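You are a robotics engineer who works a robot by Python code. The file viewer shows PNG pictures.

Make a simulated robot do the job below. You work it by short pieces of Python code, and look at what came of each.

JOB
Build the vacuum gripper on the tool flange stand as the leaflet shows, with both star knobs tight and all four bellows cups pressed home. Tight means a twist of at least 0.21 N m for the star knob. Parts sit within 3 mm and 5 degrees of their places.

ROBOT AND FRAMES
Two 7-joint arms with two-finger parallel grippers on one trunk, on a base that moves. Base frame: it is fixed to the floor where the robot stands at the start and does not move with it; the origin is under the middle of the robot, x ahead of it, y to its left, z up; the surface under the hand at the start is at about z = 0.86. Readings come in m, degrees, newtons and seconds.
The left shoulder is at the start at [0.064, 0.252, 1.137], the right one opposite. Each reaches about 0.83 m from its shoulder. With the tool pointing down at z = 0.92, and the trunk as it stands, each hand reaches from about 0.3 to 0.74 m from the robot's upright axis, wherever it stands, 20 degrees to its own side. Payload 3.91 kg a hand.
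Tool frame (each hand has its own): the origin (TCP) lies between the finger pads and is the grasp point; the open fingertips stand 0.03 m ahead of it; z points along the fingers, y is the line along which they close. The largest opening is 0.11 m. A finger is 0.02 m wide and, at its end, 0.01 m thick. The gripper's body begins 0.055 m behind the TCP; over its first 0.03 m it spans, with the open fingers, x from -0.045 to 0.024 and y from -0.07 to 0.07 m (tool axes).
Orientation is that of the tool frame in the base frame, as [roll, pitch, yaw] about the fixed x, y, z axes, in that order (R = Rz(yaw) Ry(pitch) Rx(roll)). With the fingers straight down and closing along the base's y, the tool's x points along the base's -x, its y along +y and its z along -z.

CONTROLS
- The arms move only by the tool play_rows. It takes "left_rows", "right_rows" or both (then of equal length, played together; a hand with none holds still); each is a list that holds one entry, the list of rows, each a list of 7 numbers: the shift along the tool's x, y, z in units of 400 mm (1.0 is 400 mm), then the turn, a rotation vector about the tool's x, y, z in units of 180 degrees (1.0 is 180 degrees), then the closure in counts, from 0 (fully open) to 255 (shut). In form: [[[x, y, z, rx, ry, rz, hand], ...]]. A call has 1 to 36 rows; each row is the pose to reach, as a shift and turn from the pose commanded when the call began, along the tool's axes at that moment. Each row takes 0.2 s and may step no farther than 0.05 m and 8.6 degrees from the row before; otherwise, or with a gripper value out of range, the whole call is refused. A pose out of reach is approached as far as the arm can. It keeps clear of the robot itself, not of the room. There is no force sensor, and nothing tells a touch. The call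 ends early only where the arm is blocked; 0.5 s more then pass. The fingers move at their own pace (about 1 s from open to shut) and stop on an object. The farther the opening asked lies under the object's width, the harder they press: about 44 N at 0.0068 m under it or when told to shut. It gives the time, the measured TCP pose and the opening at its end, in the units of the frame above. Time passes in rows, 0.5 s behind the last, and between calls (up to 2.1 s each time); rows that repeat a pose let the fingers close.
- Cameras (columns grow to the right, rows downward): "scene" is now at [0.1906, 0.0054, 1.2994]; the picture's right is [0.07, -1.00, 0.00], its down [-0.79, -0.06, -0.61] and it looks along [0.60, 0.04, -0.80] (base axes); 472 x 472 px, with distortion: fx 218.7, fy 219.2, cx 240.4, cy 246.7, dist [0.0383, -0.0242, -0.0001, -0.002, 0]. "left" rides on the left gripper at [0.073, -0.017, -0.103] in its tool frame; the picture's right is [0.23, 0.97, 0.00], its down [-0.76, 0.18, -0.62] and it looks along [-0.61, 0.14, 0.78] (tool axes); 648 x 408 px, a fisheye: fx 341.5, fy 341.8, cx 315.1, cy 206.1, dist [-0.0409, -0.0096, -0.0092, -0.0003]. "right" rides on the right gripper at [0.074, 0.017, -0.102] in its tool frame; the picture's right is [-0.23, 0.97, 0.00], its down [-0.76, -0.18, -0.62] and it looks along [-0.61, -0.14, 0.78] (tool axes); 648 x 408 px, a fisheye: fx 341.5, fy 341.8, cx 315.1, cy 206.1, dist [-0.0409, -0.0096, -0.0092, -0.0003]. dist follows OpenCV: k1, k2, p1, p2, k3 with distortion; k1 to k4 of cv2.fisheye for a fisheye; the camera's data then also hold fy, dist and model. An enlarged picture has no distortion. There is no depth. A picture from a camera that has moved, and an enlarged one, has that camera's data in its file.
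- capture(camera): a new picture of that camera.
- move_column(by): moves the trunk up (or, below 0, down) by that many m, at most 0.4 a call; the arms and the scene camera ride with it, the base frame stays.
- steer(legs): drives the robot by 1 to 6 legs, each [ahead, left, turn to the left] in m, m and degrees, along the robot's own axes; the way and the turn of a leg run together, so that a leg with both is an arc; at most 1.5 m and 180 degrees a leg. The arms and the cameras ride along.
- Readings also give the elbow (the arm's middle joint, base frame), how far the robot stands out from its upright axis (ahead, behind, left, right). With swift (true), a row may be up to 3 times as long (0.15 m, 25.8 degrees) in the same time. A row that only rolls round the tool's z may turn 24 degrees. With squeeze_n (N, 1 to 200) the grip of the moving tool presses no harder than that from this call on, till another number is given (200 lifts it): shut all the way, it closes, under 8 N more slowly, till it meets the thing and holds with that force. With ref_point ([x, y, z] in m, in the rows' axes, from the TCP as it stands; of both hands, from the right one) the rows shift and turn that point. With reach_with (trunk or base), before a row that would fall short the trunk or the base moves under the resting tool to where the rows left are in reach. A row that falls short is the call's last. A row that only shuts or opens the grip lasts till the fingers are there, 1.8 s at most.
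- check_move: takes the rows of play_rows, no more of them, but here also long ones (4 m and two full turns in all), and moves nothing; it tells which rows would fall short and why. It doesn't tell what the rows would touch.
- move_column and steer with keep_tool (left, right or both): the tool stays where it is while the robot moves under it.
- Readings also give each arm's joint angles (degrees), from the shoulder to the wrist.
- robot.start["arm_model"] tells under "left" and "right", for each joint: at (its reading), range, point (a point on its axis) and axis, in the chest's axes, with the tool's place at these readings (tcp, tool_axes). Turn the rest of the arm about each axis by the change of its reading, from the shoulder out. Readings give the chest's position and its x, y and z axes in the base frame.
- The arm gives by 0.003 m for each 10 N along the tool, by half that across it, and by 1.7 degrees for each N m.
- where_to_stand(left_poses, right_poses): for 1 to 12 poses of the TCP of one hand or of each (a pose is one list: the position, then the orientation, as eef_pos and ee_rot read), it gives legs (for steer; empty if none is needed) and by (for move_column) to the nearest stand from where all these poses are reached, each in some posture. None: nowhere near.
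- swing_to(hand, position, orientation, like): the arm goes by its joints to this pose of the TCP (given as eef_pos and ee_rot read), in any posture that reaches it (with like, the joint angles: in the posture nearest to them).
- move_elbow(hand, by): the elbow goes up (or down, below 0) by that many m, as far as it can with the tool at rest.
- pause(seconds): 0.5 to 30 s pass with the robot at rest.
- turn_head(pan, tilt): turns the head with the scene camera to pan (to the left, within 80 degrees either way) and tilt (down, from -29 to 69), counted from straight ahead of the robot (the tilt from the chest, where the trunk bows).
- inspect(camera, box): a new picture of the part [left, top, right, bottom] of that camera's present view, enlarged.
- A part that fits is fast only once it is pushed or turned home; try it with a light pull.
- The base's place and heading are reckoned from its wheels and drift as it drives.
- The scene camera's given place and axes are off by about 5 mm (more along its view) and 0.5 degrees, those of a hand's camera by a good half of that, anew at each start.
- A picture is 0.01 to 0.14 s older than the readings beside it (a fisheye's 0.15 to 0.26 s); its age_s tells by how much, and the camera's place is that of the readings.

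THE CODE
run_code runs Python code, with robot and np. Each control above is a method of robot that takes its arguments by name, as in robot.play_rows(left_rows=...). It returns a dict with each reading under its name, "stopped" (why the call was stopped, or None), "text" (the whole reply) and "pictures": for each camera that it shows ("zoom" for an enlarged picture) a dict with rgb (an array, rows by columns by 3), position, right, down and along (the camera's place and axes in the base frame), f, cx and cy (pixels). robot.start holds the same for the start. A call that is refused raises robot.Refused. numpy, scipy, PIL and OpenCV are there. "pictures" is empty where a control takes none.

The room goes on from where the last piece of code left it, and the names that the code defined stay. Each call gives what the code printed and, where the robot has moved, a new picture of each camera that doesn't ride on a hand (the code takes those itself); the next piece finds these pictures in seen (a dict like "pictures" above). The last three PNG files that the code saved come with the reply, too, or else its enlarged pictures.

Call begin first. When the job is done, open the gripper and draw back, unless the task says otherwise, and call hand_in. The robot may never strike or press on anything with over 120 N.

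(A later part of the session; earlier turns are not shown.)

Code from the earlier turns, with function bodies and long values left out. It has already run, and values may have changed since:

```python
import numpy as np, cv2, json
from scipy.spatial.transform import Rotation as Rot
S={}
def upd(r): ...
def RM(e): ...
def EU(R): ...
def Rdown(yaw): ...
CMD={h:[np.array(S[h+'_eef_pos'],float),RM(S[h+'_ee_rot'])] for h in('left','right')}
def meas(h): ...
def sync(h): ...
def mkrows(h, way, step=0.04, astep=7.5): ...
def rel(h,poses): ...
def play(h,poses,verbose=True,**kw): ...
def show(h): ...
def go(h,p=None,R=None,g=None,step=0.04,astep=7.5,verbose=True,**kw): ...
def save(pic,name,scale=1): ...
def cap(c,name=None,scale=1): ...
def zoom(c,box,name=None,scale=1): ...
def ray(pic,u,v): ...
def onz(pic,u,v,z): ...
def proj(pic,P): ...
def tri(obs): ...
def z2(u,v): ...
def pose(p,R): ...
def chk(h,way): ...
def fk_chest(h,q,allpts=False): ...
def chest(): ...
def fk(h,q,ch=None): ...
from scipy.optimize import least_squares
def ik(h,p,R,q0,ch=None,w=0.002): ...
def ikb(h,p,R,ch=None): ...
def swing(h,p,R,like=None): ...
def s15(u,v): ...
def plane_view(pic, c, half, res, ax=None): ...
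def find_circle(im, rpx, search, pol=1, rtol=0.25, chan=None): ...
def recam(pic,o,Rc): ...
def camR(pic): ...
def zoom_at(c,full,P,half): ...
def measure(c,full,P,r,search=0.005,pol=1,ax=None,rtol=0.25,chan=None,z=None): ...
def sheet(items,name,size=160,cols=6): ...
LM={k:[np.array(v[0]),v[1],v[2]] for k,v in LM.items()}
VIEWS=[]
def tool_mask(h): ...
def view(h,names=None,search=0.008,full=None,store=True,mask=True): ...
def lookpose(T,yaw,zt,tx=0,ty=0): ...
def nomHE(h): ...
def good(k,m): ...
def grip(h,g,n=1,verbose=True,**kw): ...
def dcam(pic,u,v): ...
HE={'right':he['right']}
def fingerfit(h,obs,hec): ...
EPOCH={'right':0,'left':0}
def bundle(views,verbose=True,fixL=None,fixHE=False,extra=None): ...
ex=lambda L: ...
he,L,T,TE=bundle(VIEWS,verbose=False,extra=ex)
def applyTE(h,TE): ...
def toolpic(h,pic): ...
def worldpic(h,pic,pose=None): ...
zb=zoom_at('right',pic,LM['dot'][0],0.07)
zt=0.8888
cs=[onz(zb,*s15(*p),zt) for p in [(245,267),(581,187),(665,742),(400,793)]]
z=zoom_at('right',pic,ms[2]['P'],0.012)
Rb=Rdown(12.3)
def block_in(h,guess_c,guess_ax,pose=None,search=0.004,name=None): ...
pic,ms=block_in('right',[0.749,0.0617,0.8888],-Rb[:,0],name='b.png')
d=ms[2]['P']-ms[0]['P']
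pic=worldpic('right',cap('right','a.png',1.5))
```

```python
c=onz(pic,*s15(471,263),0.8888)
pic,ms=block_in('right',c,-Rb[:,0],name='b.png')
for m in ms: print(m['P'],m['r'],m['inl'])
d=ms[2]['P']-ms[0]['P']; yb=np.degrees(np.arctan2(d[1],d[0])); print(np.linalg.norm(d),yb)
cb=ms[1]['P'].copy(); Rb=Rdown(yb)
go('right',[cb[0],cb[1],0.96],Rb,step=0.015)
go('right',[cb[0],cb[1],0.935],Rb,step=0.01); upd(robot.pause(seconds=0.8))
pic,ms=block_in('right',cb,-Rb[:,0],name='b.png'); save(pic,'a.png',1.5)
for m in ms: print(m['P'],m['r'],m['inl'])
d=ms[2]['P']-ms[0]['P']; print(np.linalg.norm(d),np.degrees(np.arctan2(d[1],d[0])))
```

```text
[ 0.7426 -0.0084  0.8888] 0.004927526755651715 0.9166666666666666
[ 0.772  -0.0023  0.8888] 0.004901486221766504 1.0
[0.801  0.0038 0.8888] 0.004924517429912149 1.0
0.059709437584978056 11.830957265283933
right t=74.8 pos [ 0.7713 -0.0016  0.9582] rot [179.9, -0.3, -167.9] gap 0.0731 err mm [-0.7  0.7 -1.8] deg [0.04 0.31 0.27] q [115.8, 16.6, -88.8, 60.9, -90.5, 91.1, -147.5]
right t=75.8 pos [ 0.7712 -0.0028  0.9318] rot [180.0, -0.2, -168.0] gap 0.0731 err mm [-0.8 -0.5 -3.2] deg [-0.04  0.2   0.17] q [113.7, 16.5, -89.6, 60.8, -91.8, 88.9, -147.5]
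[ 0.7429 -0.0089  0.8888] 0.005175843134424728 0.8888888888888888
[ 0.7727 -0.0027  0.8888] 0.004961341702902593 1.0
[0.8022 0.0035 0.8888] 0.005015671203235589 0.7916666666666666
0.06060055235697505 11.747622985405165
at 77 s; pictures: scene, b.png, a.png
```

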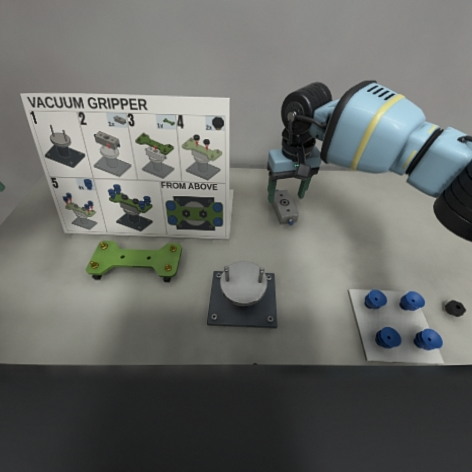

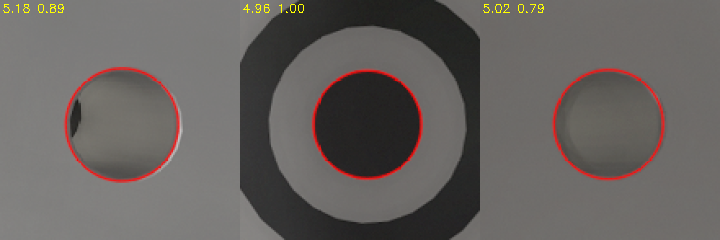

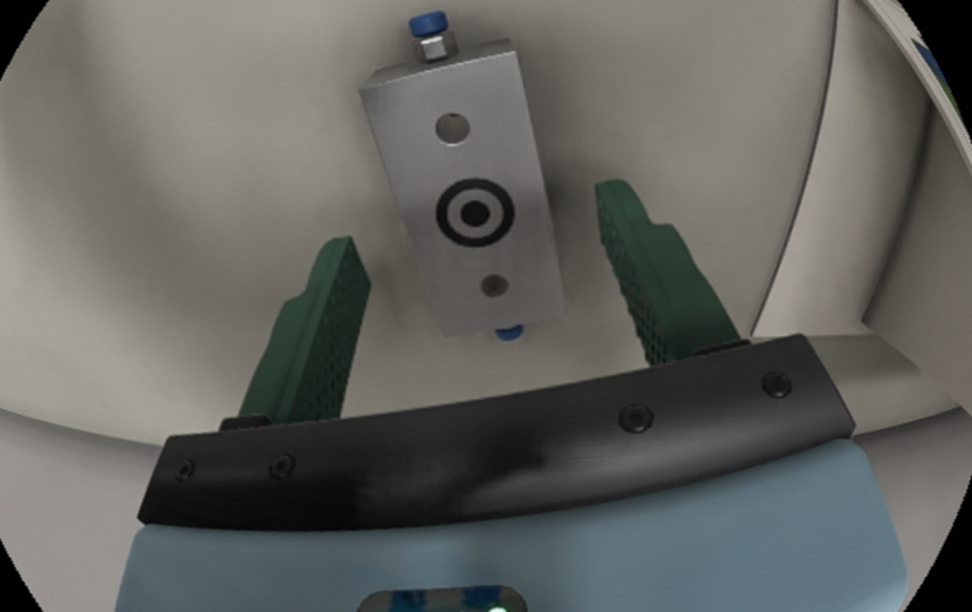

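```python
go('right',[0.772,-0.0026,0.899],Rb,step=0.008); upd(robot.pause(seconds=0.6))
pic=worldpic('right',cap('right'))
m=measure('right',pic,[0.772,-0.0026,0.8888],0.005,0.004); print(m['P'],m['r'],m['inl'])
if m['inl']>0.9 and np.linalg.norm(m['P'][:2]-[0.772,-0.0026])<0.003:
    grip('right',135); grip('right',255,n=2)
    go('right',CMD['right'][0]+[0,0,0.03],step=0.008); upd(robot.pause(seconds=0.6))
cap('right','a.png',1.5)
```

```text
right t=77.8 pos [ 0.7716 -0.0026  0.8987] rot [180.0, -0.2, -167.9] gap 0.0731 err mm [-0.4  0.  -0.3] deg [-0.04  0.2   0.27] q [110.7, 15.9, -90.6, 59.4, -93.3, 85.8, -148.2]
[ 0.7711 -0.0031  0.8888] 0.00493109128790728 1.0
right t=79.0 pos [ 0.7715 -0.0024  0.8991] rot [-179.9, 0.0, -168.0] gap 0.0521 err mm [-0.5  0.2  0.1] deg [-0.1  -0.02  0.17] q [110.7, 15.9, -90.6, 59.5, -93.3, 85.8, -148.1]
right t=80.0 pos [ 0.7715 -0.0025  0.8991] rot [-179.9, -0.1, -168.0] gap 0.0477 err mm [-0.5  0.1  0.1] deg [-0.12  0.08  0.17] q [110.7, 15.9, -90.6, 59.5, -93.3, 85.8, -148.2]
right t=81.3 pos [ 0.7729 -0.0015  0.9281] rot [-179.9, -0.1, -168.1] gap 0.0477 err mm [ 0.9  1.1 -0.9] deg [-0.12  0.08  0.07] q [113.1, 16.3, -89.6, 60.4, -92.1, 88.4, -147.7]
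at 82 s; pictures: scene, a.png
```

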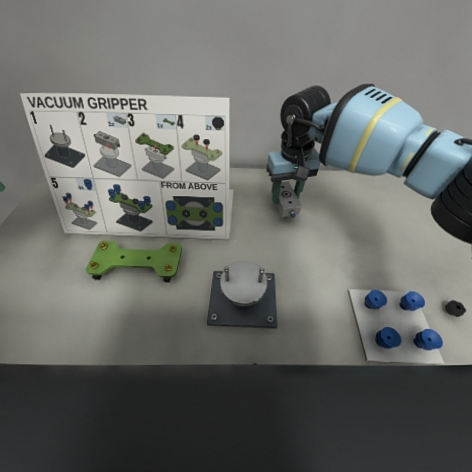

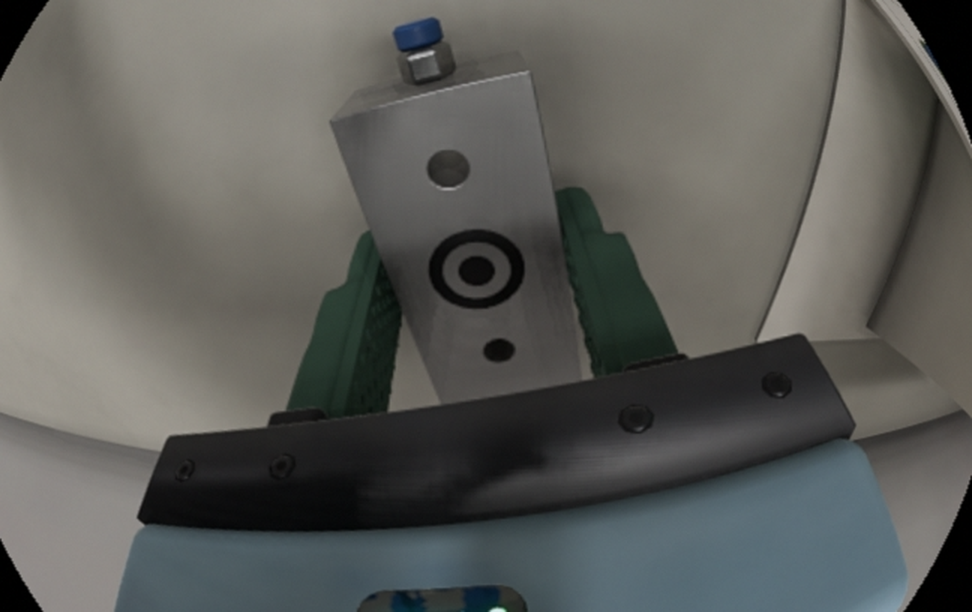

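```python
AXT=np.array([[1.,0],[0,1],[0,0]])
def inhand_block(h='right',z0=0.0105,name='b.png'):
    tp=toolpic(h,cap(h))
    ms=[measure(h,tp,np.array([s,0,z0]),r,0.003,pol,ax=AXT) for s,r,pol in[(0.03,0.005,0),(0,0.005,1),(-0.03,0.005,0),(0,0.013,1)]]
    sheet([('%.2f %.2f'%(m['r']*1e3,m['inl']),m['vis']) for m in ms],name,240,4)
    for m in ms: print(m['P'],m['r'],m['inl'])
    t,Rc=HE[h]
    def res(x):
        R=Rot.from_euler('yz',x[3:5]).as_matrix()
        return np.concatenate([np.cross(Rc.T@(x[:3]+R@[s,0,0]-t),m['dc'])/sg for s,m,sg in zip((0.03,0,-0.03),ms,(0.06e-3,0.03e-3,0.06e-3))]+[[x[3]/np.radians(0.5)]])
    s=least_squares(res,[0,0,z0,0,0],x_scale=0.001); print('block in tool',s.x[:3]*1e3,np.degrees(s.x[3:]),np.round(s.fun,1))
    return s.x[:3],Rot.from_euler('yz',s.x[3:5]).as_matrix()
BH=inhand_block()
go('right',[0.75,-0.003,1.07],step=0.03)
ds=LM['sL'][0]-LM['sR'][0]; ys=np.degrees(np.arctan2(ds[1],ds[0])); db=(LM['b_nl'][0]+LM['b_fl'][0]-LM['b_nr'][0]-LM['b_fr'][0]); print('stud yaw',ys,np.degrees(np.arctan2(db[1],db[0])))
SC=(LM['sL'][0]+LM['sR'][0])/2; print(SC,np.mean([LM[k][0] for k in('b_nl','b_fl','b_fr','b_nr')],0))
go('right',[0.58,0.112,1.07],Rdown(ys-180),step=0.025,astep=6); upd(robot.pause(seconds=0.6))
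cap('right','a.png',1.5)
```

```text
[ 0.0313 -0.0001  0.0105] 0.005102576576843964 1.0
[ 0.0009 -0.0001  0.0105] 0.004937053219761044 1.0
[-0.0289 -0.0001  0.0105] 0.004915720017623414 0.7638888888888888
[ 0.0009 -0.0002  0.0105] 0.012921820358882764 1.0
block in tool [2.2153 0.1551 8.5801] [1.1729 0.2028] [ 1.2  0.3  0.1 -1.3 -0.3 -0.   1.5  0.3 -0.1  2.3]
right t=83.3 pos [ 0.7511 -0.0025  1.0712] rot [-179.9, -0.1, -168.0] gap 0.0477 err mm [1.1 0.5 1.2] deg [-0.12  0.08  0.17] q [125.0, 17.9, -84.2, 64.4, -85.8, 101.5, -144.5]
stud yaw 87.94151024887574 87.93943623944746
[0.5064 0.1121 0.9919] [0.5064 0.1122 0.8737]
right t=87.3 pos [0.5799 0.1109 1.0686] rot [-179.9, 0.3, 87.9] gap 0.0477 err mm [-0.1 -1.1 -1.4] deg [-0.3   0.11 -0.04] q [129.3, 15.4, -87.4, 98.9, -75.8, 94.4, -3.4]
at 88 s; pictures: scene, b.png, a.png
```

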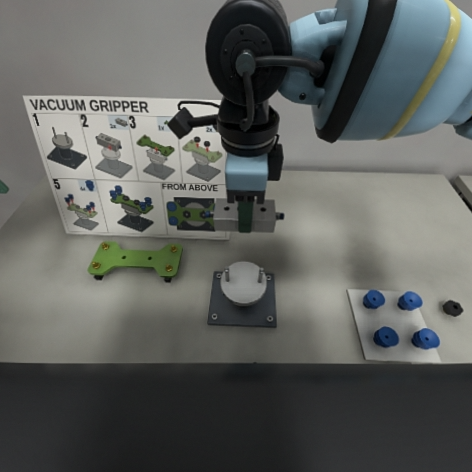

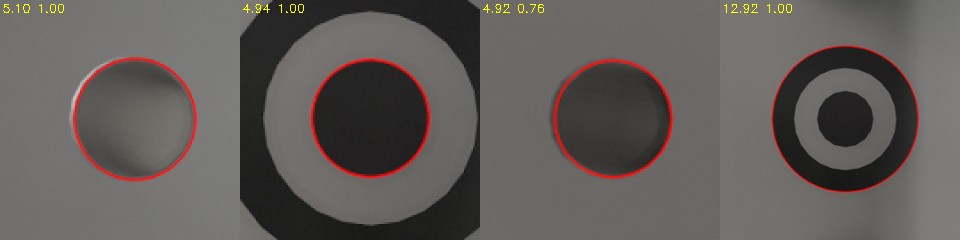

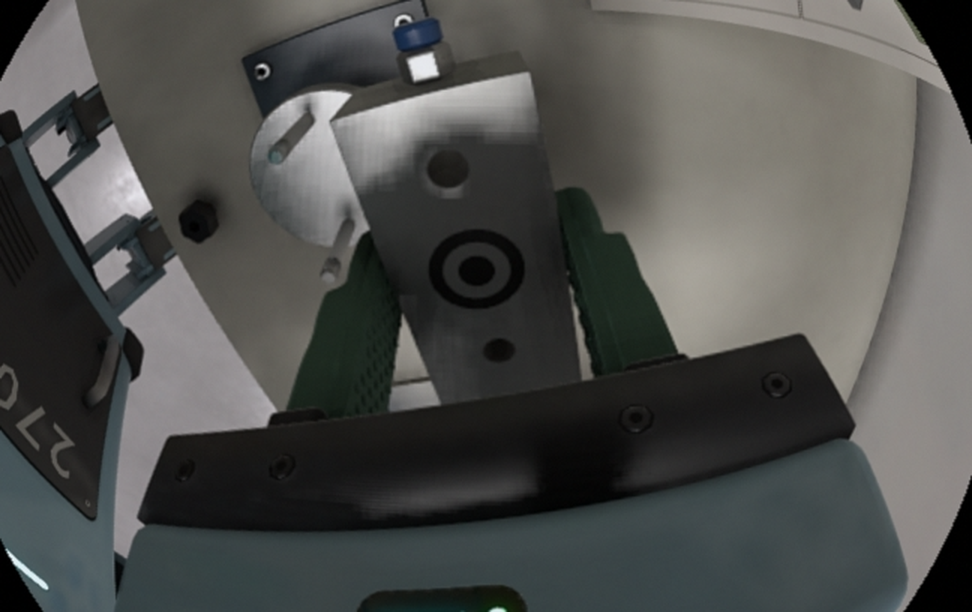

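```python
def locate(h,names=None,search=0.004,name='b.png',verbose=True,prior=None,mask=True):
    V=view(h,names,search,full=lambda raw:worldpic(h,raw,prior),store=False,mask=mask)
    ob={k:m for k,m in V['obs'].items() if good(k,m)}
    if name and V['obs']: sheet([('%s %.2f %.2f'%(k,m['r']*1e3,m['inl']),m['vis']) for k,m in V['obs'].items()],name,160,6)
    t,Rc=HE[h]; p0,R0=CMD[h]; pm,Rm=meas(h); pp=(p0+pm)/2
    def res(x):
        R=Rot.from_rotvec(x[3:]).as_matrix()@R0; p=p0+x[:3]; o=p+R@t; C=R@Rc
        return np.concatenate([np.cross(C.T@(LM[k][0]-o),m['dc'])/0.00007 for k,m in ob.items()]+[(p-pp)/0.0012,x[3:]/np.radians(0.25),Rot.from_matrix(R@Rm.T).as_rotvec()/np.radians(0.2)])
    s=least_squares(res,np.zeros(6),loss='soft_l1',f_scale=3,x_scale=0.001)
    p=p0+s.x[:3]; R=Rot.from_rotvec(s.x[3:]).as_matrix()@R0; sd=np.sqrt(np.diag(np.linalg.inv(s.jac.T@s.jac)))
    if verbose: print(' vis',p,'vis-cmd mm',np.round(s.x[:3]*1e3,2),'deg',np.round(np.degrees(s.x[3:]),2),'sd',np.round(sd[:3]*1e3,2),list(ob),'maxres %.1f'%np.abs(s.fun).max())
    V['vis']=(p,R)
    return p,R,V
BHp=np.array([0.0007,-0.0001,0.0107]); Rs=Rdown(ys-180)
pst=np.array([SC[0],SC[1],0])-Rs@np.array([BHp[0],BHp[1],0]); print(pst)
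STAND=['sL','sR','b_nl','b_fl','b_nr','b_fr']
go('right',[pst[0]+0.07,pst[1],1.045],Rs,step=0.01); upd(robot.pause(seconds=0.8)); locate('right',STAND)
go('right',[pst[0]+0.055,pst[1],1.045],Rs,step=0.01); upd(robot.pause(seconds=0.8)); p,R,V=locate('right',STAND); save(V['pic'],'a.png',1.5)
```

```text
[0.5065 0.1114 0.    ]
right t=88.8 pos [0.5779 0.1132 1.0426] rot [-179.8, 0.3, 88.0] gap 0.0477 err mm [ 1.4  1.8 -2.4] deg [-0.29  0.21  0.06] q [127.0, 15.6, -88.9, 100.8, -78.2, 92.3, -2.4]
 vis [0.5776 0.1117 1.0438] vis-cmd mm [ 1.08  0.28 -1.22] deg [-0.22  0.04  0.05] sd [0.71 0.52 1.1 ] ['b_nl'] maxres 0.9
right t=90.3 pos [0.5623 0.1118 1.0439] rot [180.0, 0.3, 88.0] gap 0.0477 err mm [ 0.8  0.4 -1.1] deg [-0.3   0.01  0.06] q [127.3, 16.1, -88.5, 104.0, -77.8, 92.1, 0.4]
 vis [0.5621 0.1114 1.044 ] vis-cmd mm [ 0.54  0.03 -0.99] deg [-0.22  0.1   0.06] sd [0.44 0.36 0.87] ['sL', 'b_nl'] maxres 0.9
at 91 s; pictures: scene, b.png, a.png
```

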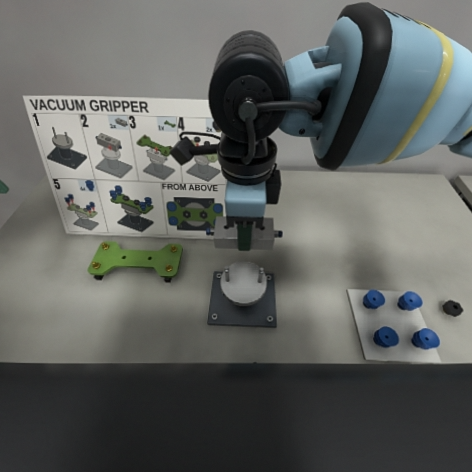

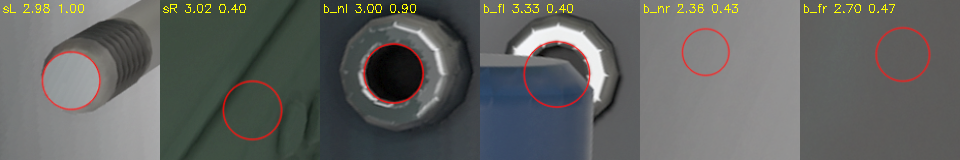

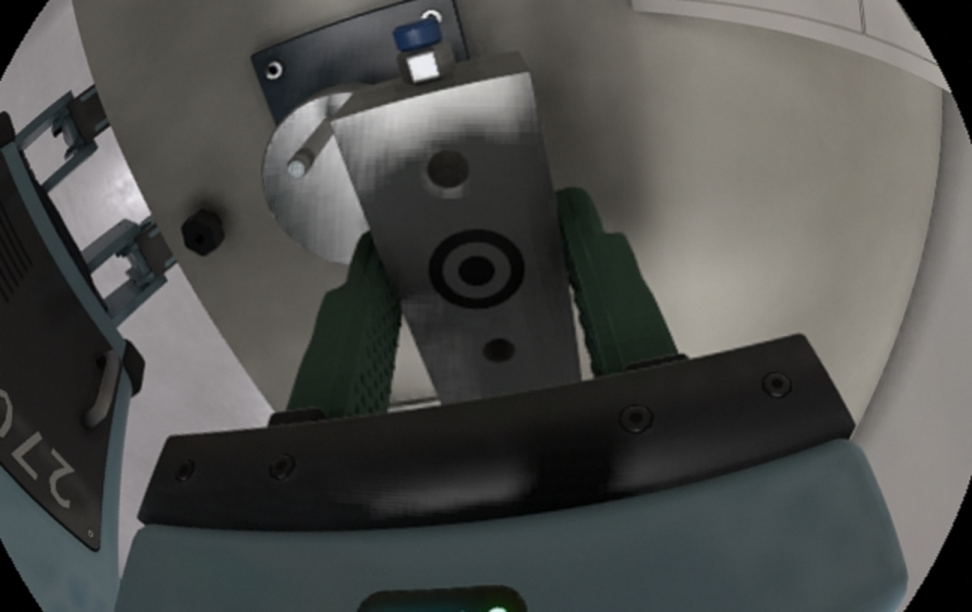

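```python
Rs2=Rot.from_rotvec(np.radians([0.2,-0.05,-0.05])).as_matrix()@Rs
go('right',[pst[0]-0.0005,pst[1],1.041],Rs2,step=0.008); upd(robot.pause(seconds=0.8)); p,R,V=locate('right',['b_nl','b_fl']); save(V['pic'],'a.png',1.5)
print('block centre err mm',(p+R@(BHp+[0,0,0.03])-SC)*1e3)
sc=cap('scene'); print(proj(sc,SC))
z=zoom('scene',[205,235,285,315],'c.png',2)
```

```text
right t=93.0 pos [0.5062 0.1123 1.0399] rot [180.0, -0.2, 88.0] gap 0.0477 err mm [ 0.2  0.9 -1.1] deg [-0.    0.04  0.11] q [127.5, 16.7, -87.2, 114.9, -76.9, 90.5, 10.6]
 vis [0.5063 0.1118 1.0406] vis-cmd mm [ 0.24  0.35 -0.45] deg [-0.    0.03  0.07] sd [1.2 1.2 1.2] [] maxres 0.3
block centre err mm [-0.2408  0.4882  7.9367]
[246.2556 267.356 ]
at 94 s; pictures: scene, b.png, a.png, c.png
```

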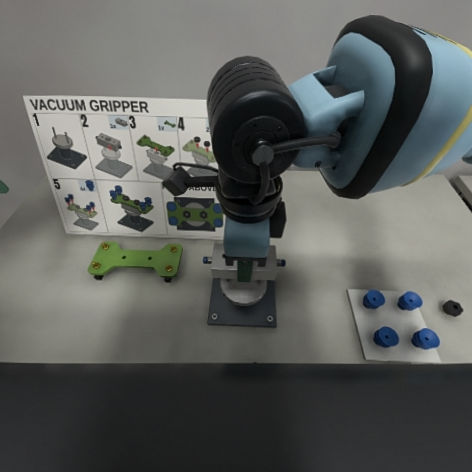

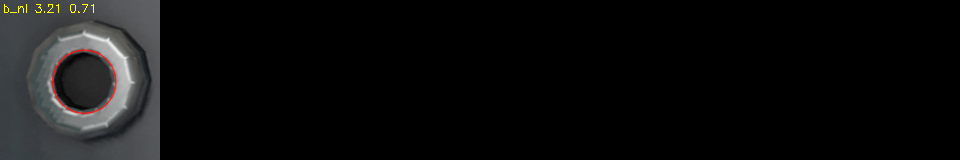

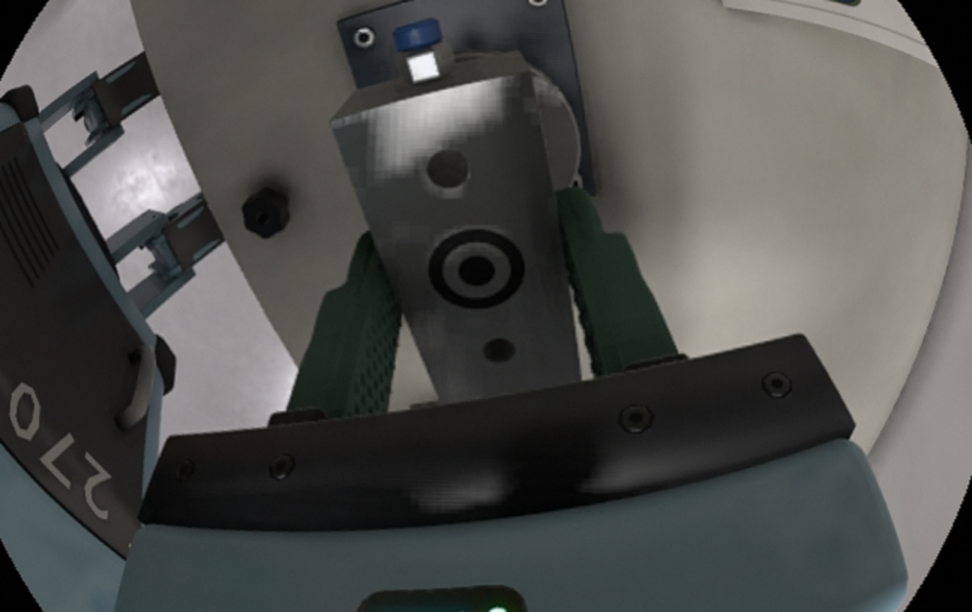

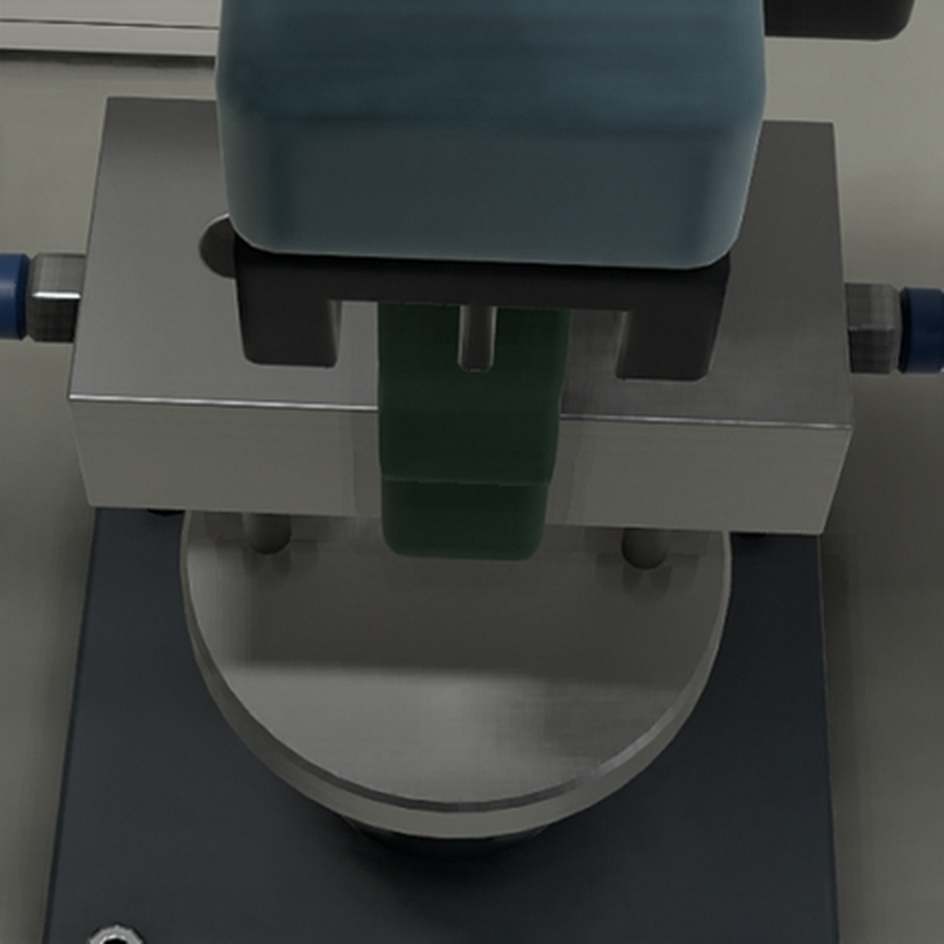

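```python
m=V['obs']['b_nl']; print('bolt seen at',(m['P']-LM['b_nl'][0])*1e3)
obs=[]
for i in(0,1,5,7):
    pc=worldpic('right',VIEWS[i]['pic'],T[i]); P=np.array([SC[0],SC[1],0.942])
    im,f=plane_view(pc,P,0.06,0.0004); cx,cy,rp,sco,inl=find_circle(im,0.044/0.0004,20,0,0.1)
    Q=f(cx,cy); obs.append((pc,*proj(pc,Q))); print(i,Q,rp*0.0004,inl)
print(tri(obs))
for zc in(1.036,1.032,1.029,1.026):
    go('right',[pst[0]-0.0004,pst[1]-0.0003,zc],Rs2,step=0.002); upd(robot.pause(seconds=0.5))
    tp=toolpic('right',cap('right')); m=measure('right',tp,BHp,0.005,0.003,1,ax=AXT); print('  dot in tool',m['P']*1e3,'z err',(meas('right')[0][2]-zc)*1e3)
    if meas('right')[0][2]-zc>0.002 or np.linalg.norm(m['P']-BHp)>0.001: break
```

```text
bolt seen at [ 0.4336 -0.1791  0.    ]
0 [0.5066 0.1121 0.942 ] 0.04358661794349426 0.4583333333333333
1 [0.5065 0.1127 0.942 ] 0.04350590200917738 0.6111111111111112
5 [0.5061 0.1119 0.942 ] 0.0432690233478047 0.6527777777777778
7 [0.5063 0.1119 0.942 ] 0.04376806576379759 0.7083333333333334
(array([0.5064, 0.112 , 0.9414]), [np.float64(0.19), np.float64(0.46), np.float64(0.16), np.float64(0.34)])
right t=94.7 pos [0.5062 0.1118 1.0357] rot [180.0, -0.2, 88.0] gap 0.0477 err mm [ 0.1  0.7 -0.3] deg [-0.    0.04  0.11] q [127.1, 16.7, -87.6, 115.0, -77.5, 90.2, 10.7]
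  dot in tool [ 0.7596 -0.1759 10.7   ] z err -0.19999999999997797
right t=95.9 pos [0.5068 0.1117 1.0339] rot [180.0, -0.2, 88.0] gap 0.0477 err mm [0.7 0.6 1.9] deg [-0.    0.04  0.11] q [126.9, 16.7, -87.8, 115.2, -77.8, 90.0, 10.9]
  dot in tool [ 0.7586 -0.1758 10.7   ] z err 1.9000000000000128
right t=97.1 pos [0.5056 0.1117 1.0302] rot [180.0, -0.2, 88.0] gap 0.0477 err mm [-0.5  0.6  1.2] deg [-0.    0.04  0.11] q [126.5, 16.9, -88.2, 115.5, -78.4, 89.8, 10.9]
  dot in tool [ 0.7602 -0.1733 10.7   ] z err 1.2000000000000899
right t=98.3 pos [0.5056 0.111  1.025 ] rot [180.0, -0.2, 88.0] gap 0.0477 err mm [-0.5 -0.1 -1. ] deg [-0.    0.04  0.11] q [126.2, 16.9, -88.4, 115.6, -78.8, 89.6, 10.9]
  dot in tool [ 0.76   -0.1732 10.7   ] z err -1.100000000000101
at 99 s; pictures: scene, 294_zoom.png, 298_zoom.png, 302_zoom.png
```

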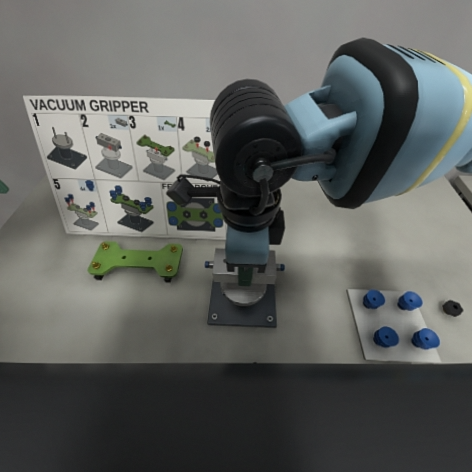

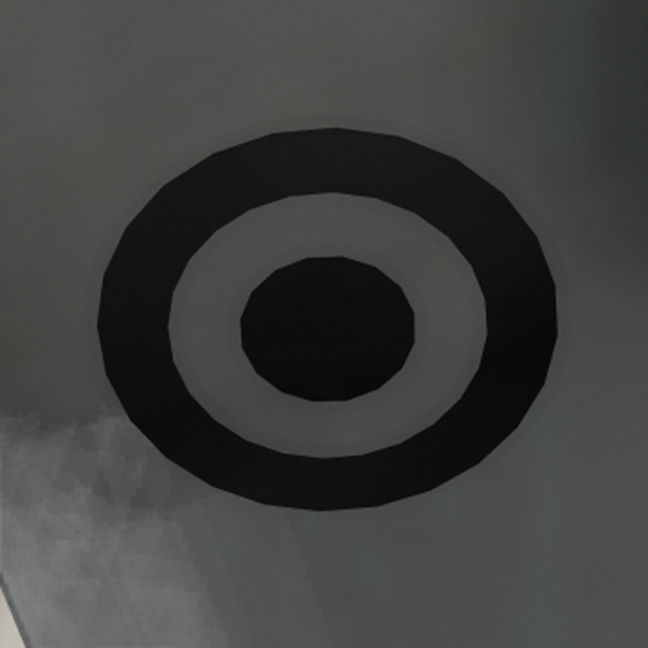

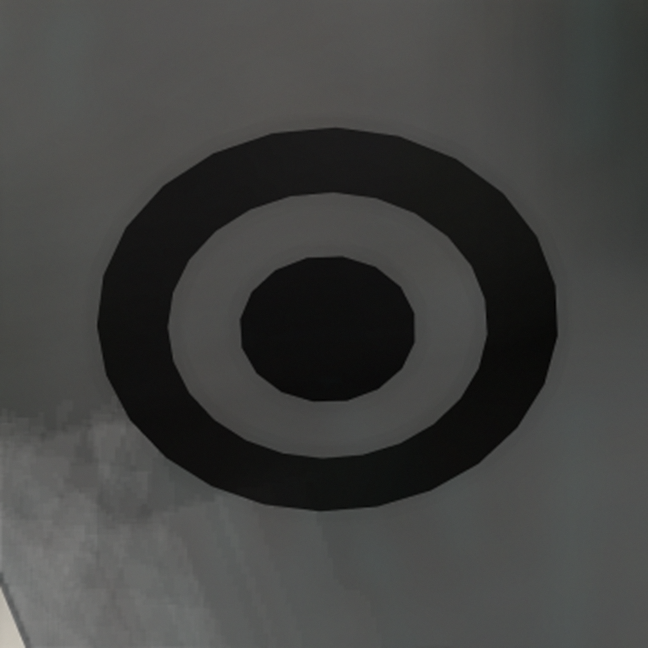

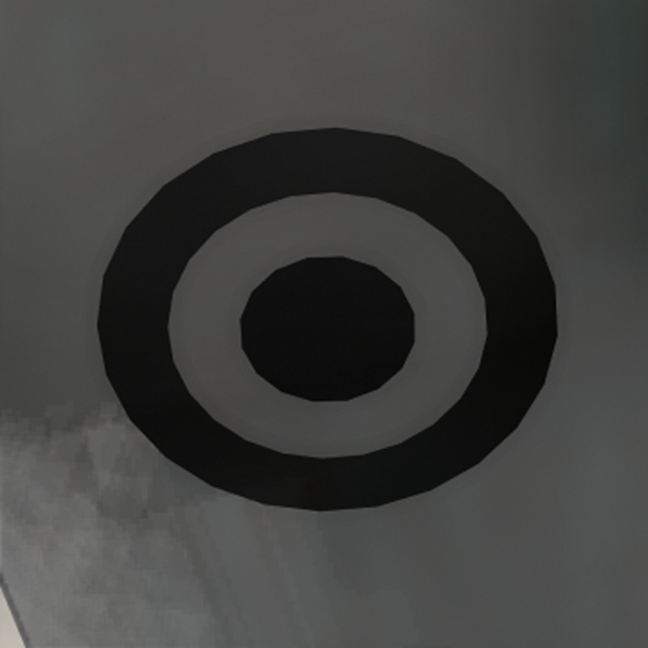

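```python
for zc in(1.015,1.000,0.988,0.983,0.9805):
    go('right',[pst[0]-0.0002,pst[1]-0.0003,zc],Rs2,step=0.003); upd(robot.pause(seconds=0.5))
    raw=cap('right'); tp=toolpic('right',raw); m=measure('right',tp,BHp,0.005,0.003,1,ax=AXT); print('  dot in tool',m['P']*1e3,'z err',(meas('right')[0][2]-zc)*1e3)
    if meas('right')[0][2]-zc>0.003 or np.linalg.norm(m['P']-BHp)>0.001: break
p,R,V=locate('right',['b_nl','b_fl','sL','sR']); save(V['pic'],'a.png',1.5)
z=zoom('scene',[205,245,285,325],'c.png',2)
```

```text
right t=100.0 pos [0.5064 0.1113 1.0159] rot [180.0, -0.2, 88.0] gap 0.0477 err mm [0.1 0.2 0.9] deg [-0.    0.04  0.11] q [125.2, 16.8, -89.3, 115.8, -80.1, 88.9, 11.1]
  dot in tool [ 0.7595 -0.1709 10.7   ] z err 1.000000000000112
right t=101.7 pos [0.5055 0.1114 0.9991] rot [180.0, -0.2, 88.0] gap 0.0477 err mm [-0.8  0.3 -0.9] deg [-0.    0.04  0.11] q [124.7, 16.8, -91.4, 116.4, -81.6, 87.1, 11.4]
  dot in tool [ 0.7595 -0.1738 10.7   ] z err -0.6000000000000449
right t=103.3 pos [0.5065 0.1102 0.9879] rot [180.0, -0.2, 88.0] gap 0.0477 err mm [ 0.2 -0.9 -0.1] deg [-0.    0.04  0.11] q [123.6, 16.9, -92.4, 116.6, -83.2, 86.3, 11.4]
  dot in tool [ 0.7623 -0.1744 10.7   ] z err 0.0
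right t=104.5 pos [0.507  0.1121 0.9836] rot [179.9, -0.2, 88.0] gap 0.0477 err mm [0.7 1.  0.6] deg [-0.   -0.06  0.11] q [123.2, 16.7, -92.7, 116.6, -83.8, 86.1, 11.7]
  dot in tool [ 0.763  -0.1734 10.7   ] z err 0.6000000000000449
right t=105.3 pos [0.507  0.1123 0.9836] rot [179.9, -0.2, 88.0] gap 0.0477 err mm [0.7 1.2 3.1] deg [-0.   -0.06  0.11] q [123.2, 16.7, -92.7, 116.5, -83.8, 86.1, 11.6]
  dot in tool [ 0.7612 -0.1747 10.7   ] z err 3.1999999999999806
 vis [0.5059 0.1105 0.9828] vis-cmd mm [-0.42 -0.61  2.31] deg [ 0.07 -0.04  0.07] sd [0.23 0.52 1.12] ['sL'] maxres 1.1
at 106 s; pictures: scene, b.png, a.png, c.png
```

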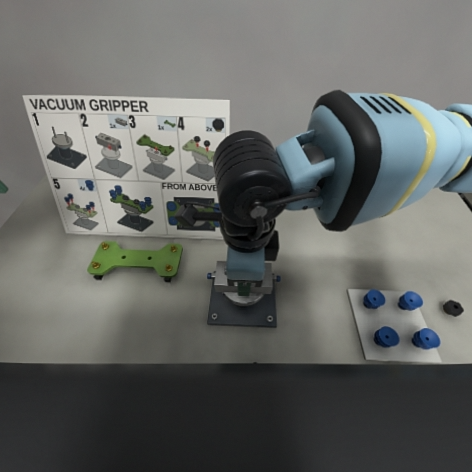

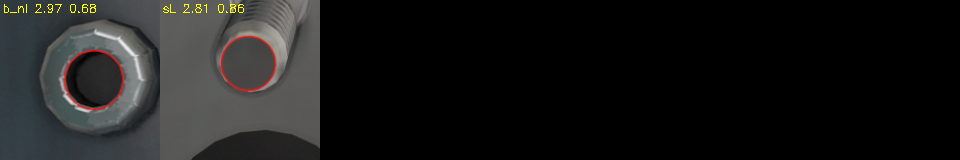

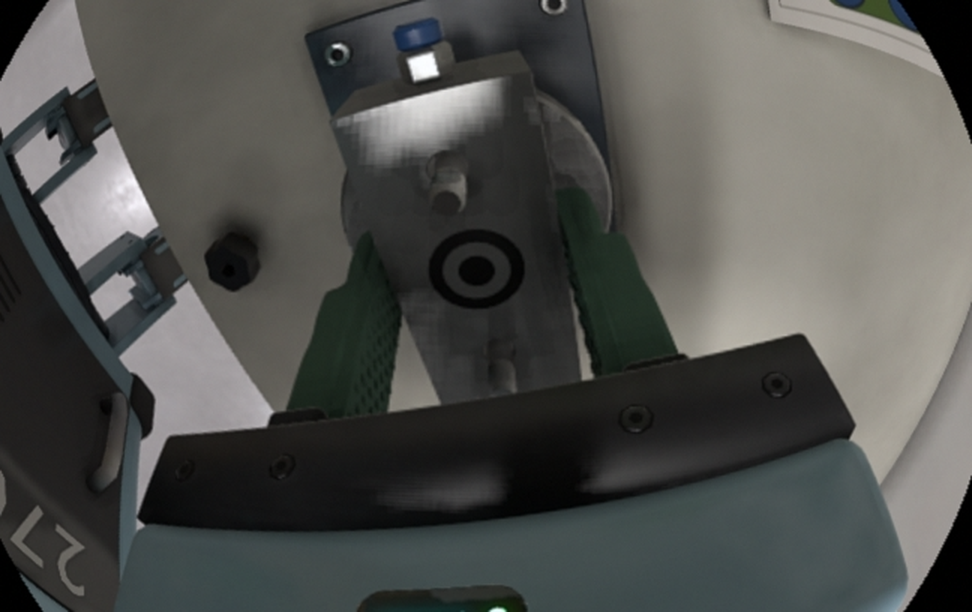

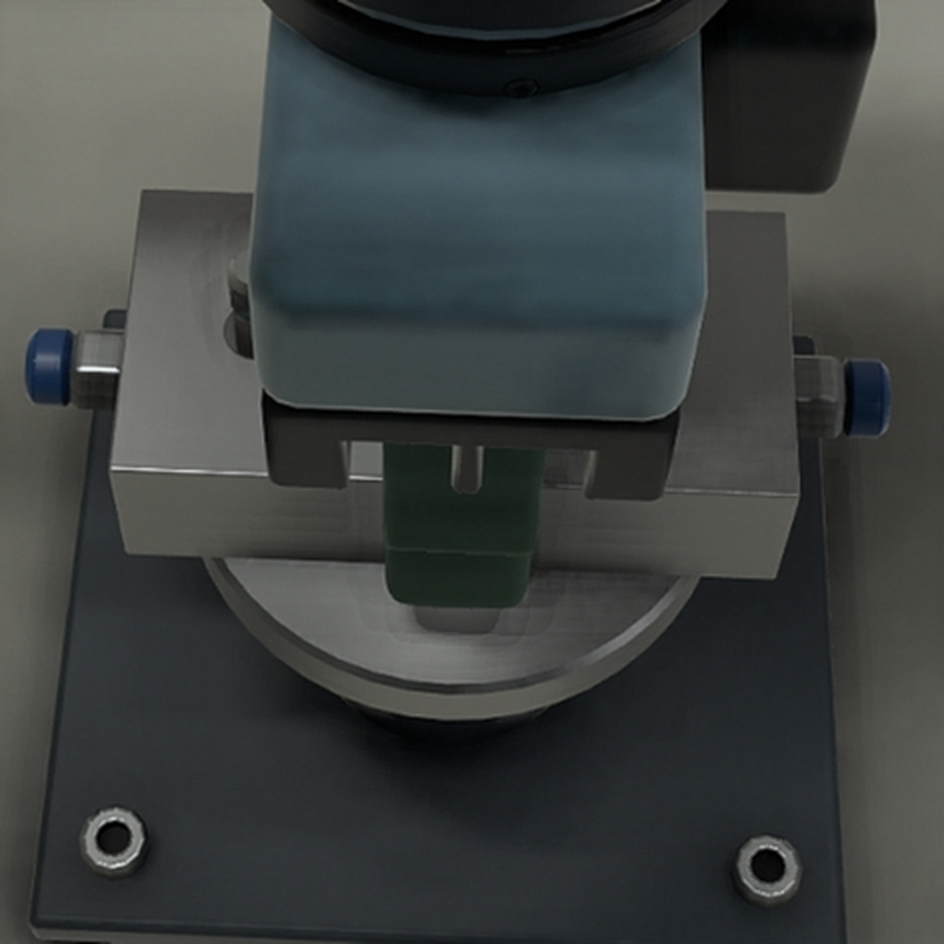

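```python
go('right',[pst[0]-0.0002,pst[1]-0.0003,0.983],Rs2,step=0.003)
grip('right',135); grip('right',80)
go('right',[pst[0],pst[1],1.05],Rs,step=0.015)
go('right',[pst[0],pst[1]+0.03,1.075],Rs,g=0,step=0.015); upd(robot.pause(seconds=0.6))
LM['dot'][0]=np.array([SC[0],SC[1],0.972]); LM['dot'][1]=0.00494
V=view('right',STAND+['dot'],0.004,full=lambda raw:worldpic('right',raw)); V['ep']=EPOCH['right']; save(V['pic'],'a.png',1.5)
sheet([('%s %.2f %.2f'%(k,m['r']*1e3,m['inl']),m['vis']) for k,m in V['obs'].items()],'b.png')
print({k:m['P'] for k,m in V['obs'].items()})
for W in VIEWS[:-1]: W['obs'].pop('dot',None)
```

```text
right t=106.1 pos [0.5071 0.1125 0.9836] rot [179.9, -0.1, 88.0] gap 0.0477 err mm [0.8 1.4 0.6] deg [-0.1  -0.05  0.11] q [123.2, 16.6, -92.7, 116.5, -83.8, 86.2, 11.6]
right t=106.7 pos [0.506  0.1105 0.9815] rot [179.9, -0.1, 88.0] gap 0.0516 err mm [-0.3 -0.6 -1.5] deg [-0.1  -0.05  0.11] q [123.0, 16.6, -92.9, 116.6, -84.1, 86.0, 11.7]
right t=107.3 pos [0.5059 0.1105 0.9816] rot [179.9, -0.2, 88.0] gap 0.0755 err mm [-0.4 -0.6 -1.4] deg [-0.   -0.06  0.11] q [123.0, 16.6, -92.9, 116.6, -84.1, 86.0, 11.7]
right t=108.7 pos [0.5081 0.1104 1.0477] rot [180.0, -0.2, 88.0] gap 0.0755 err mm [ 1.6 -1.  -2.3] deg [ 0.2  -0.01  0.06] q [128.4, 16.8, -86.4, 114.4, -76.0, 91.3, 10.2]
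right t=109.6 pos [0.5067 0.1411 1.0737] rot [180.0, 0.1, 88.0] gap 0.1095 err mm [ 0.2 -0.3 -1.3] deg [-0.1   0.    0.06] q [130.3, 11.3, -85.1, 108.5, -73.4, 92.7, 10.3]
{'sL': array([0.5073, 0.1424, 0.992 ]), 'sR': array([0.5052, 0.0825, 0.9919]), 'b_nl': array([0.4624, 0.1705, 0.8737]), 'b_fl': array([0.5542, 0.1671, 0.8737]), 'b_nr': array([0.4593, 0.0537, 0.8737]), 'b_fr': array([0.5503, 0.055 , 0.8736]), 'dot': array([0.5059, 0.1119, 0.972 ])}
at 110 s; pictures: scene, a.png, b.png
```

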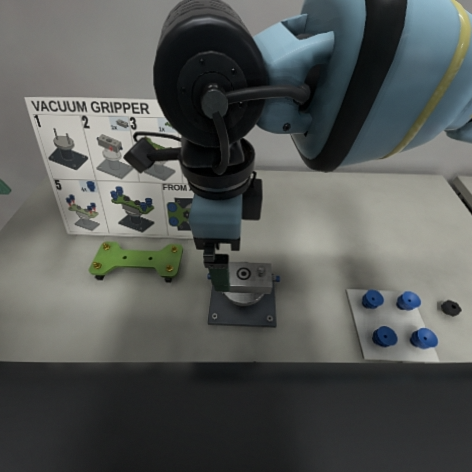

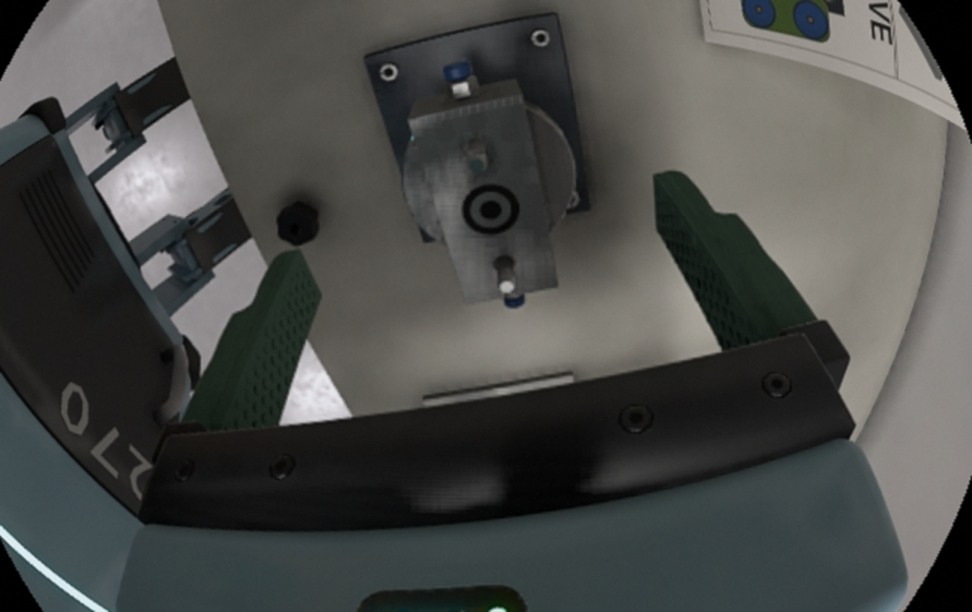

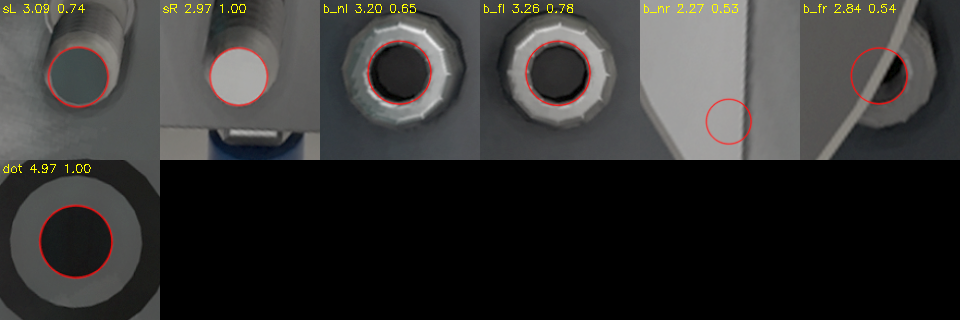

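```python
def good(k,m): return m['inl']>(0.62 if k.startswith('b_') else 0.72) and abs(m['r']/LM[k][1]-1)<0.14
go('right',[0.53,-0.2,1.10],Rdown(-60))
n0=len(VIEWS)
plan=[([0.56,0.33,1.06],87),([0.52,0.10,1.08],87),([0.50,0.10,1.10],40),([0.50,0.16,1.10],-20),([0.53,0.20,1.08],-70),([0.55,0.12,1.08],150),([0.56,0.14,1.09],200)]
for i,(p,yaw) in enumerate(plan):
    way=[(p,Rdown(yaw),0)]
    if i==1: way=[([0.54,0.25,1.09],Rdown(87),0)]+way
    if i==5: way=[([0.53,0.16,1.09],Rdown(40),0)]+way
    play('left',mkrows('left',way)); upd(robot.pause(seconds=0.6)); V=view('left',search=0.008); V['ep']=0
sheet([('%d %s %.1f %.2f'%(i,k,m['r']*1e3,m['inl']),m['vis']) for i,V in enumerate(VIEWS) if i>=n0 for k,m in V['obs'].items()],'a.png',120,9)
```

```text
right t=112.6 pos [ 0.5293 -0.1998  1.101 ] rot [179.9, 0.2, 119.8] gap 0.1095 err mm [-0.7  0.2  1. ] deg [-0.12 -0.19 -0.2 ] q [123.7, 68.2, -73.6, 122.8, -73.7, 108.4, -62.1]
left t=114.2 pos [0.5575 0.3282 1.0596] rot [-179.7, 0.0, -93.1] gap 0.11 err mm [-2.5 -1.8 -0.4] deg [-0.02 -0.3  -0.1 ] q [124.1, 49.3, -84.7, 120.3, -78.4, 97.7, -21.2]
left t=116.8 pos [0.52   0.097  1.0776] rot [-179.7, 0.0, -93.1] gap 0.11 err mm [ 0.  -3.  -2.4] deg [-0.02 -0.3  -0.1 ] q [126.5, 10.1, -83.3, 105.7, -76.5, 95.2, 3.5]
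left t=119.2 pos [0.4958 0.0955 1.0999] rot [-179.7, 0.4, -140.0] gap 0.11 err mm [-4.2 -4.5 -0.1] deg [ 0.03 -0.5  -0.  ] q [125.0, 8.9, -77.2, 107.8, -75.9, 100.4, -38.8]
left t=122.0 pos [0.4987 0.1566 1.1007] rot [-179.9, 0.4, 160.0] gap 0.11 err mm [-1.3 -3.4  0.7] deg [-0.23 -0.34 -0.  ] q [127.5, 20.1, -78.2, 116.1, -72.3, 98.8, -101.3]
left t=124.4 pos [0.5285 0.1963 1.0794] rot [179.9, 0.0, 110.0] gap 0.11 err mm [-1.5 -3.7 -0.6] deg [ 0.03 -0.09 -0.  ] q [119.0, 26.2, -75.4, 116.4, -78.6, 102.8, -158.2]
left t=131.5 pos [0.5466 0.1172 1.0793] rot [-180.0, 0.1, -29.9] gap 0.11 err mm [-3.4 -2.8 -0.7] deg [0.05 0.09 0.1 ] q [138.6, 13.5, -96.1, 103.1, -67.6, 84.8, 57.2]
left t=133.9 pos [0.5587 0.1374 1.0911] rot [179.9, -0.2, 20.3] gap 0.11 err mm [-1.3 -2.6  1.1] deg [-0.02 -0.22  0.3 ] q [144.1, 15.8, -102.0, 103.0, -63.1, 81.1, 102.2]
at 134 s; pictures: scene, a.png
```

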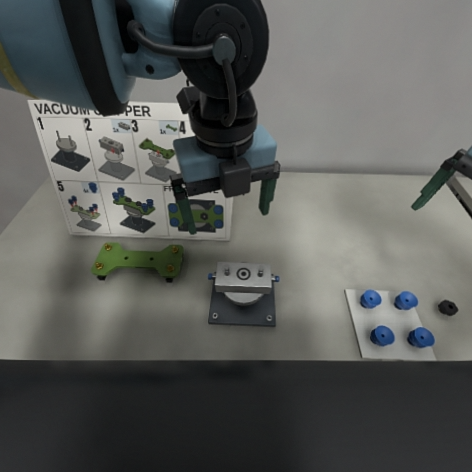

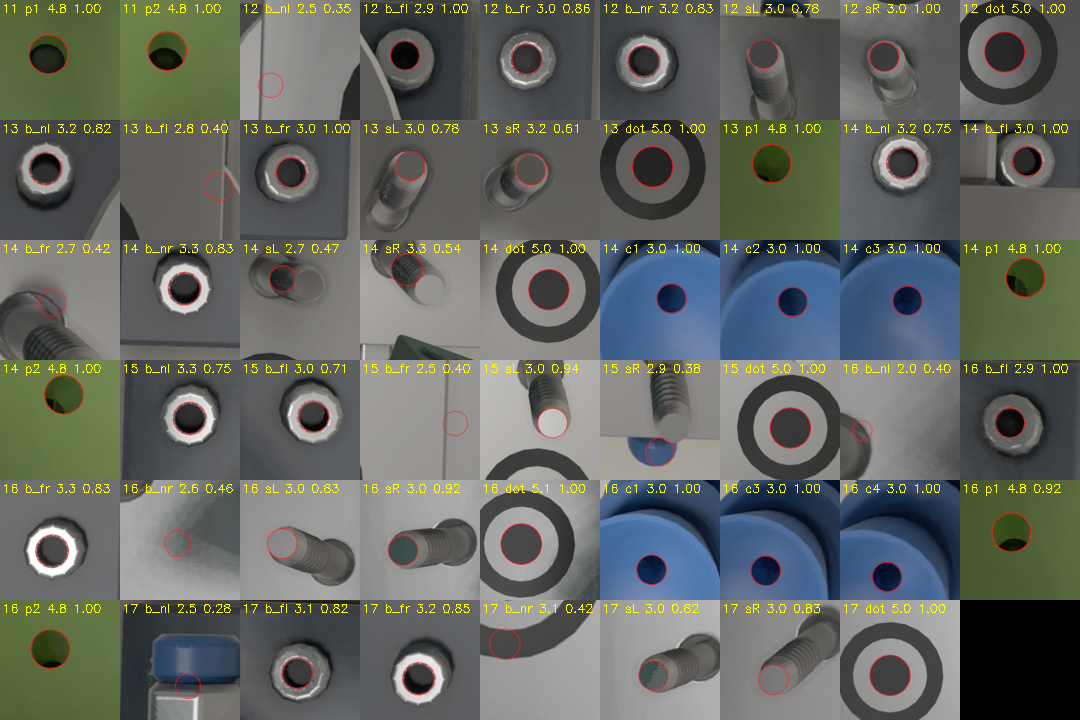

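```python
go('left',[0.54,0.30,1.08],Rdown(87)); upd(robot.pause(seconds=0.6))
V=view('left',search=0.008); V['ep']=0
fa=zoom('left',[140,100,220,180],'a.png',1.5); fb=zoom('left',[395,150,475,230],'b.png',1.5)
grip('left',200); upd(robot.pause(seconds=0.6)); print(S['left_finger_gap'])
fc=zoom('left',[240,110,360,230],'c.png',1.5)
```

```text
left t=138.1 pos [0.5375 0.2971 1.0819] rot [-179.9, 0.0, -93.0] gap 0.11 err mm [-2.5 -2.9  1.9] deg [-0.01 -0.1  -0.  ] q [132.9, 45.1, -91.3, 122.0, -72.5, 93.1, -15.9]
left t=139.6 pos [0.5376 0.2966 1.0821] rot [-179.8, 0.1, -92.8] gap 0.0236 err mm [-2.4 -3.4  2.1] deg [ 0.09 -0.2   0.2 ] q [132.9, 45.1, -91.3, 122.0, -72.5, 93.1, -15.7]
0.0236
at 140 s; pictures: scene, a.png, b.png, c.png
```

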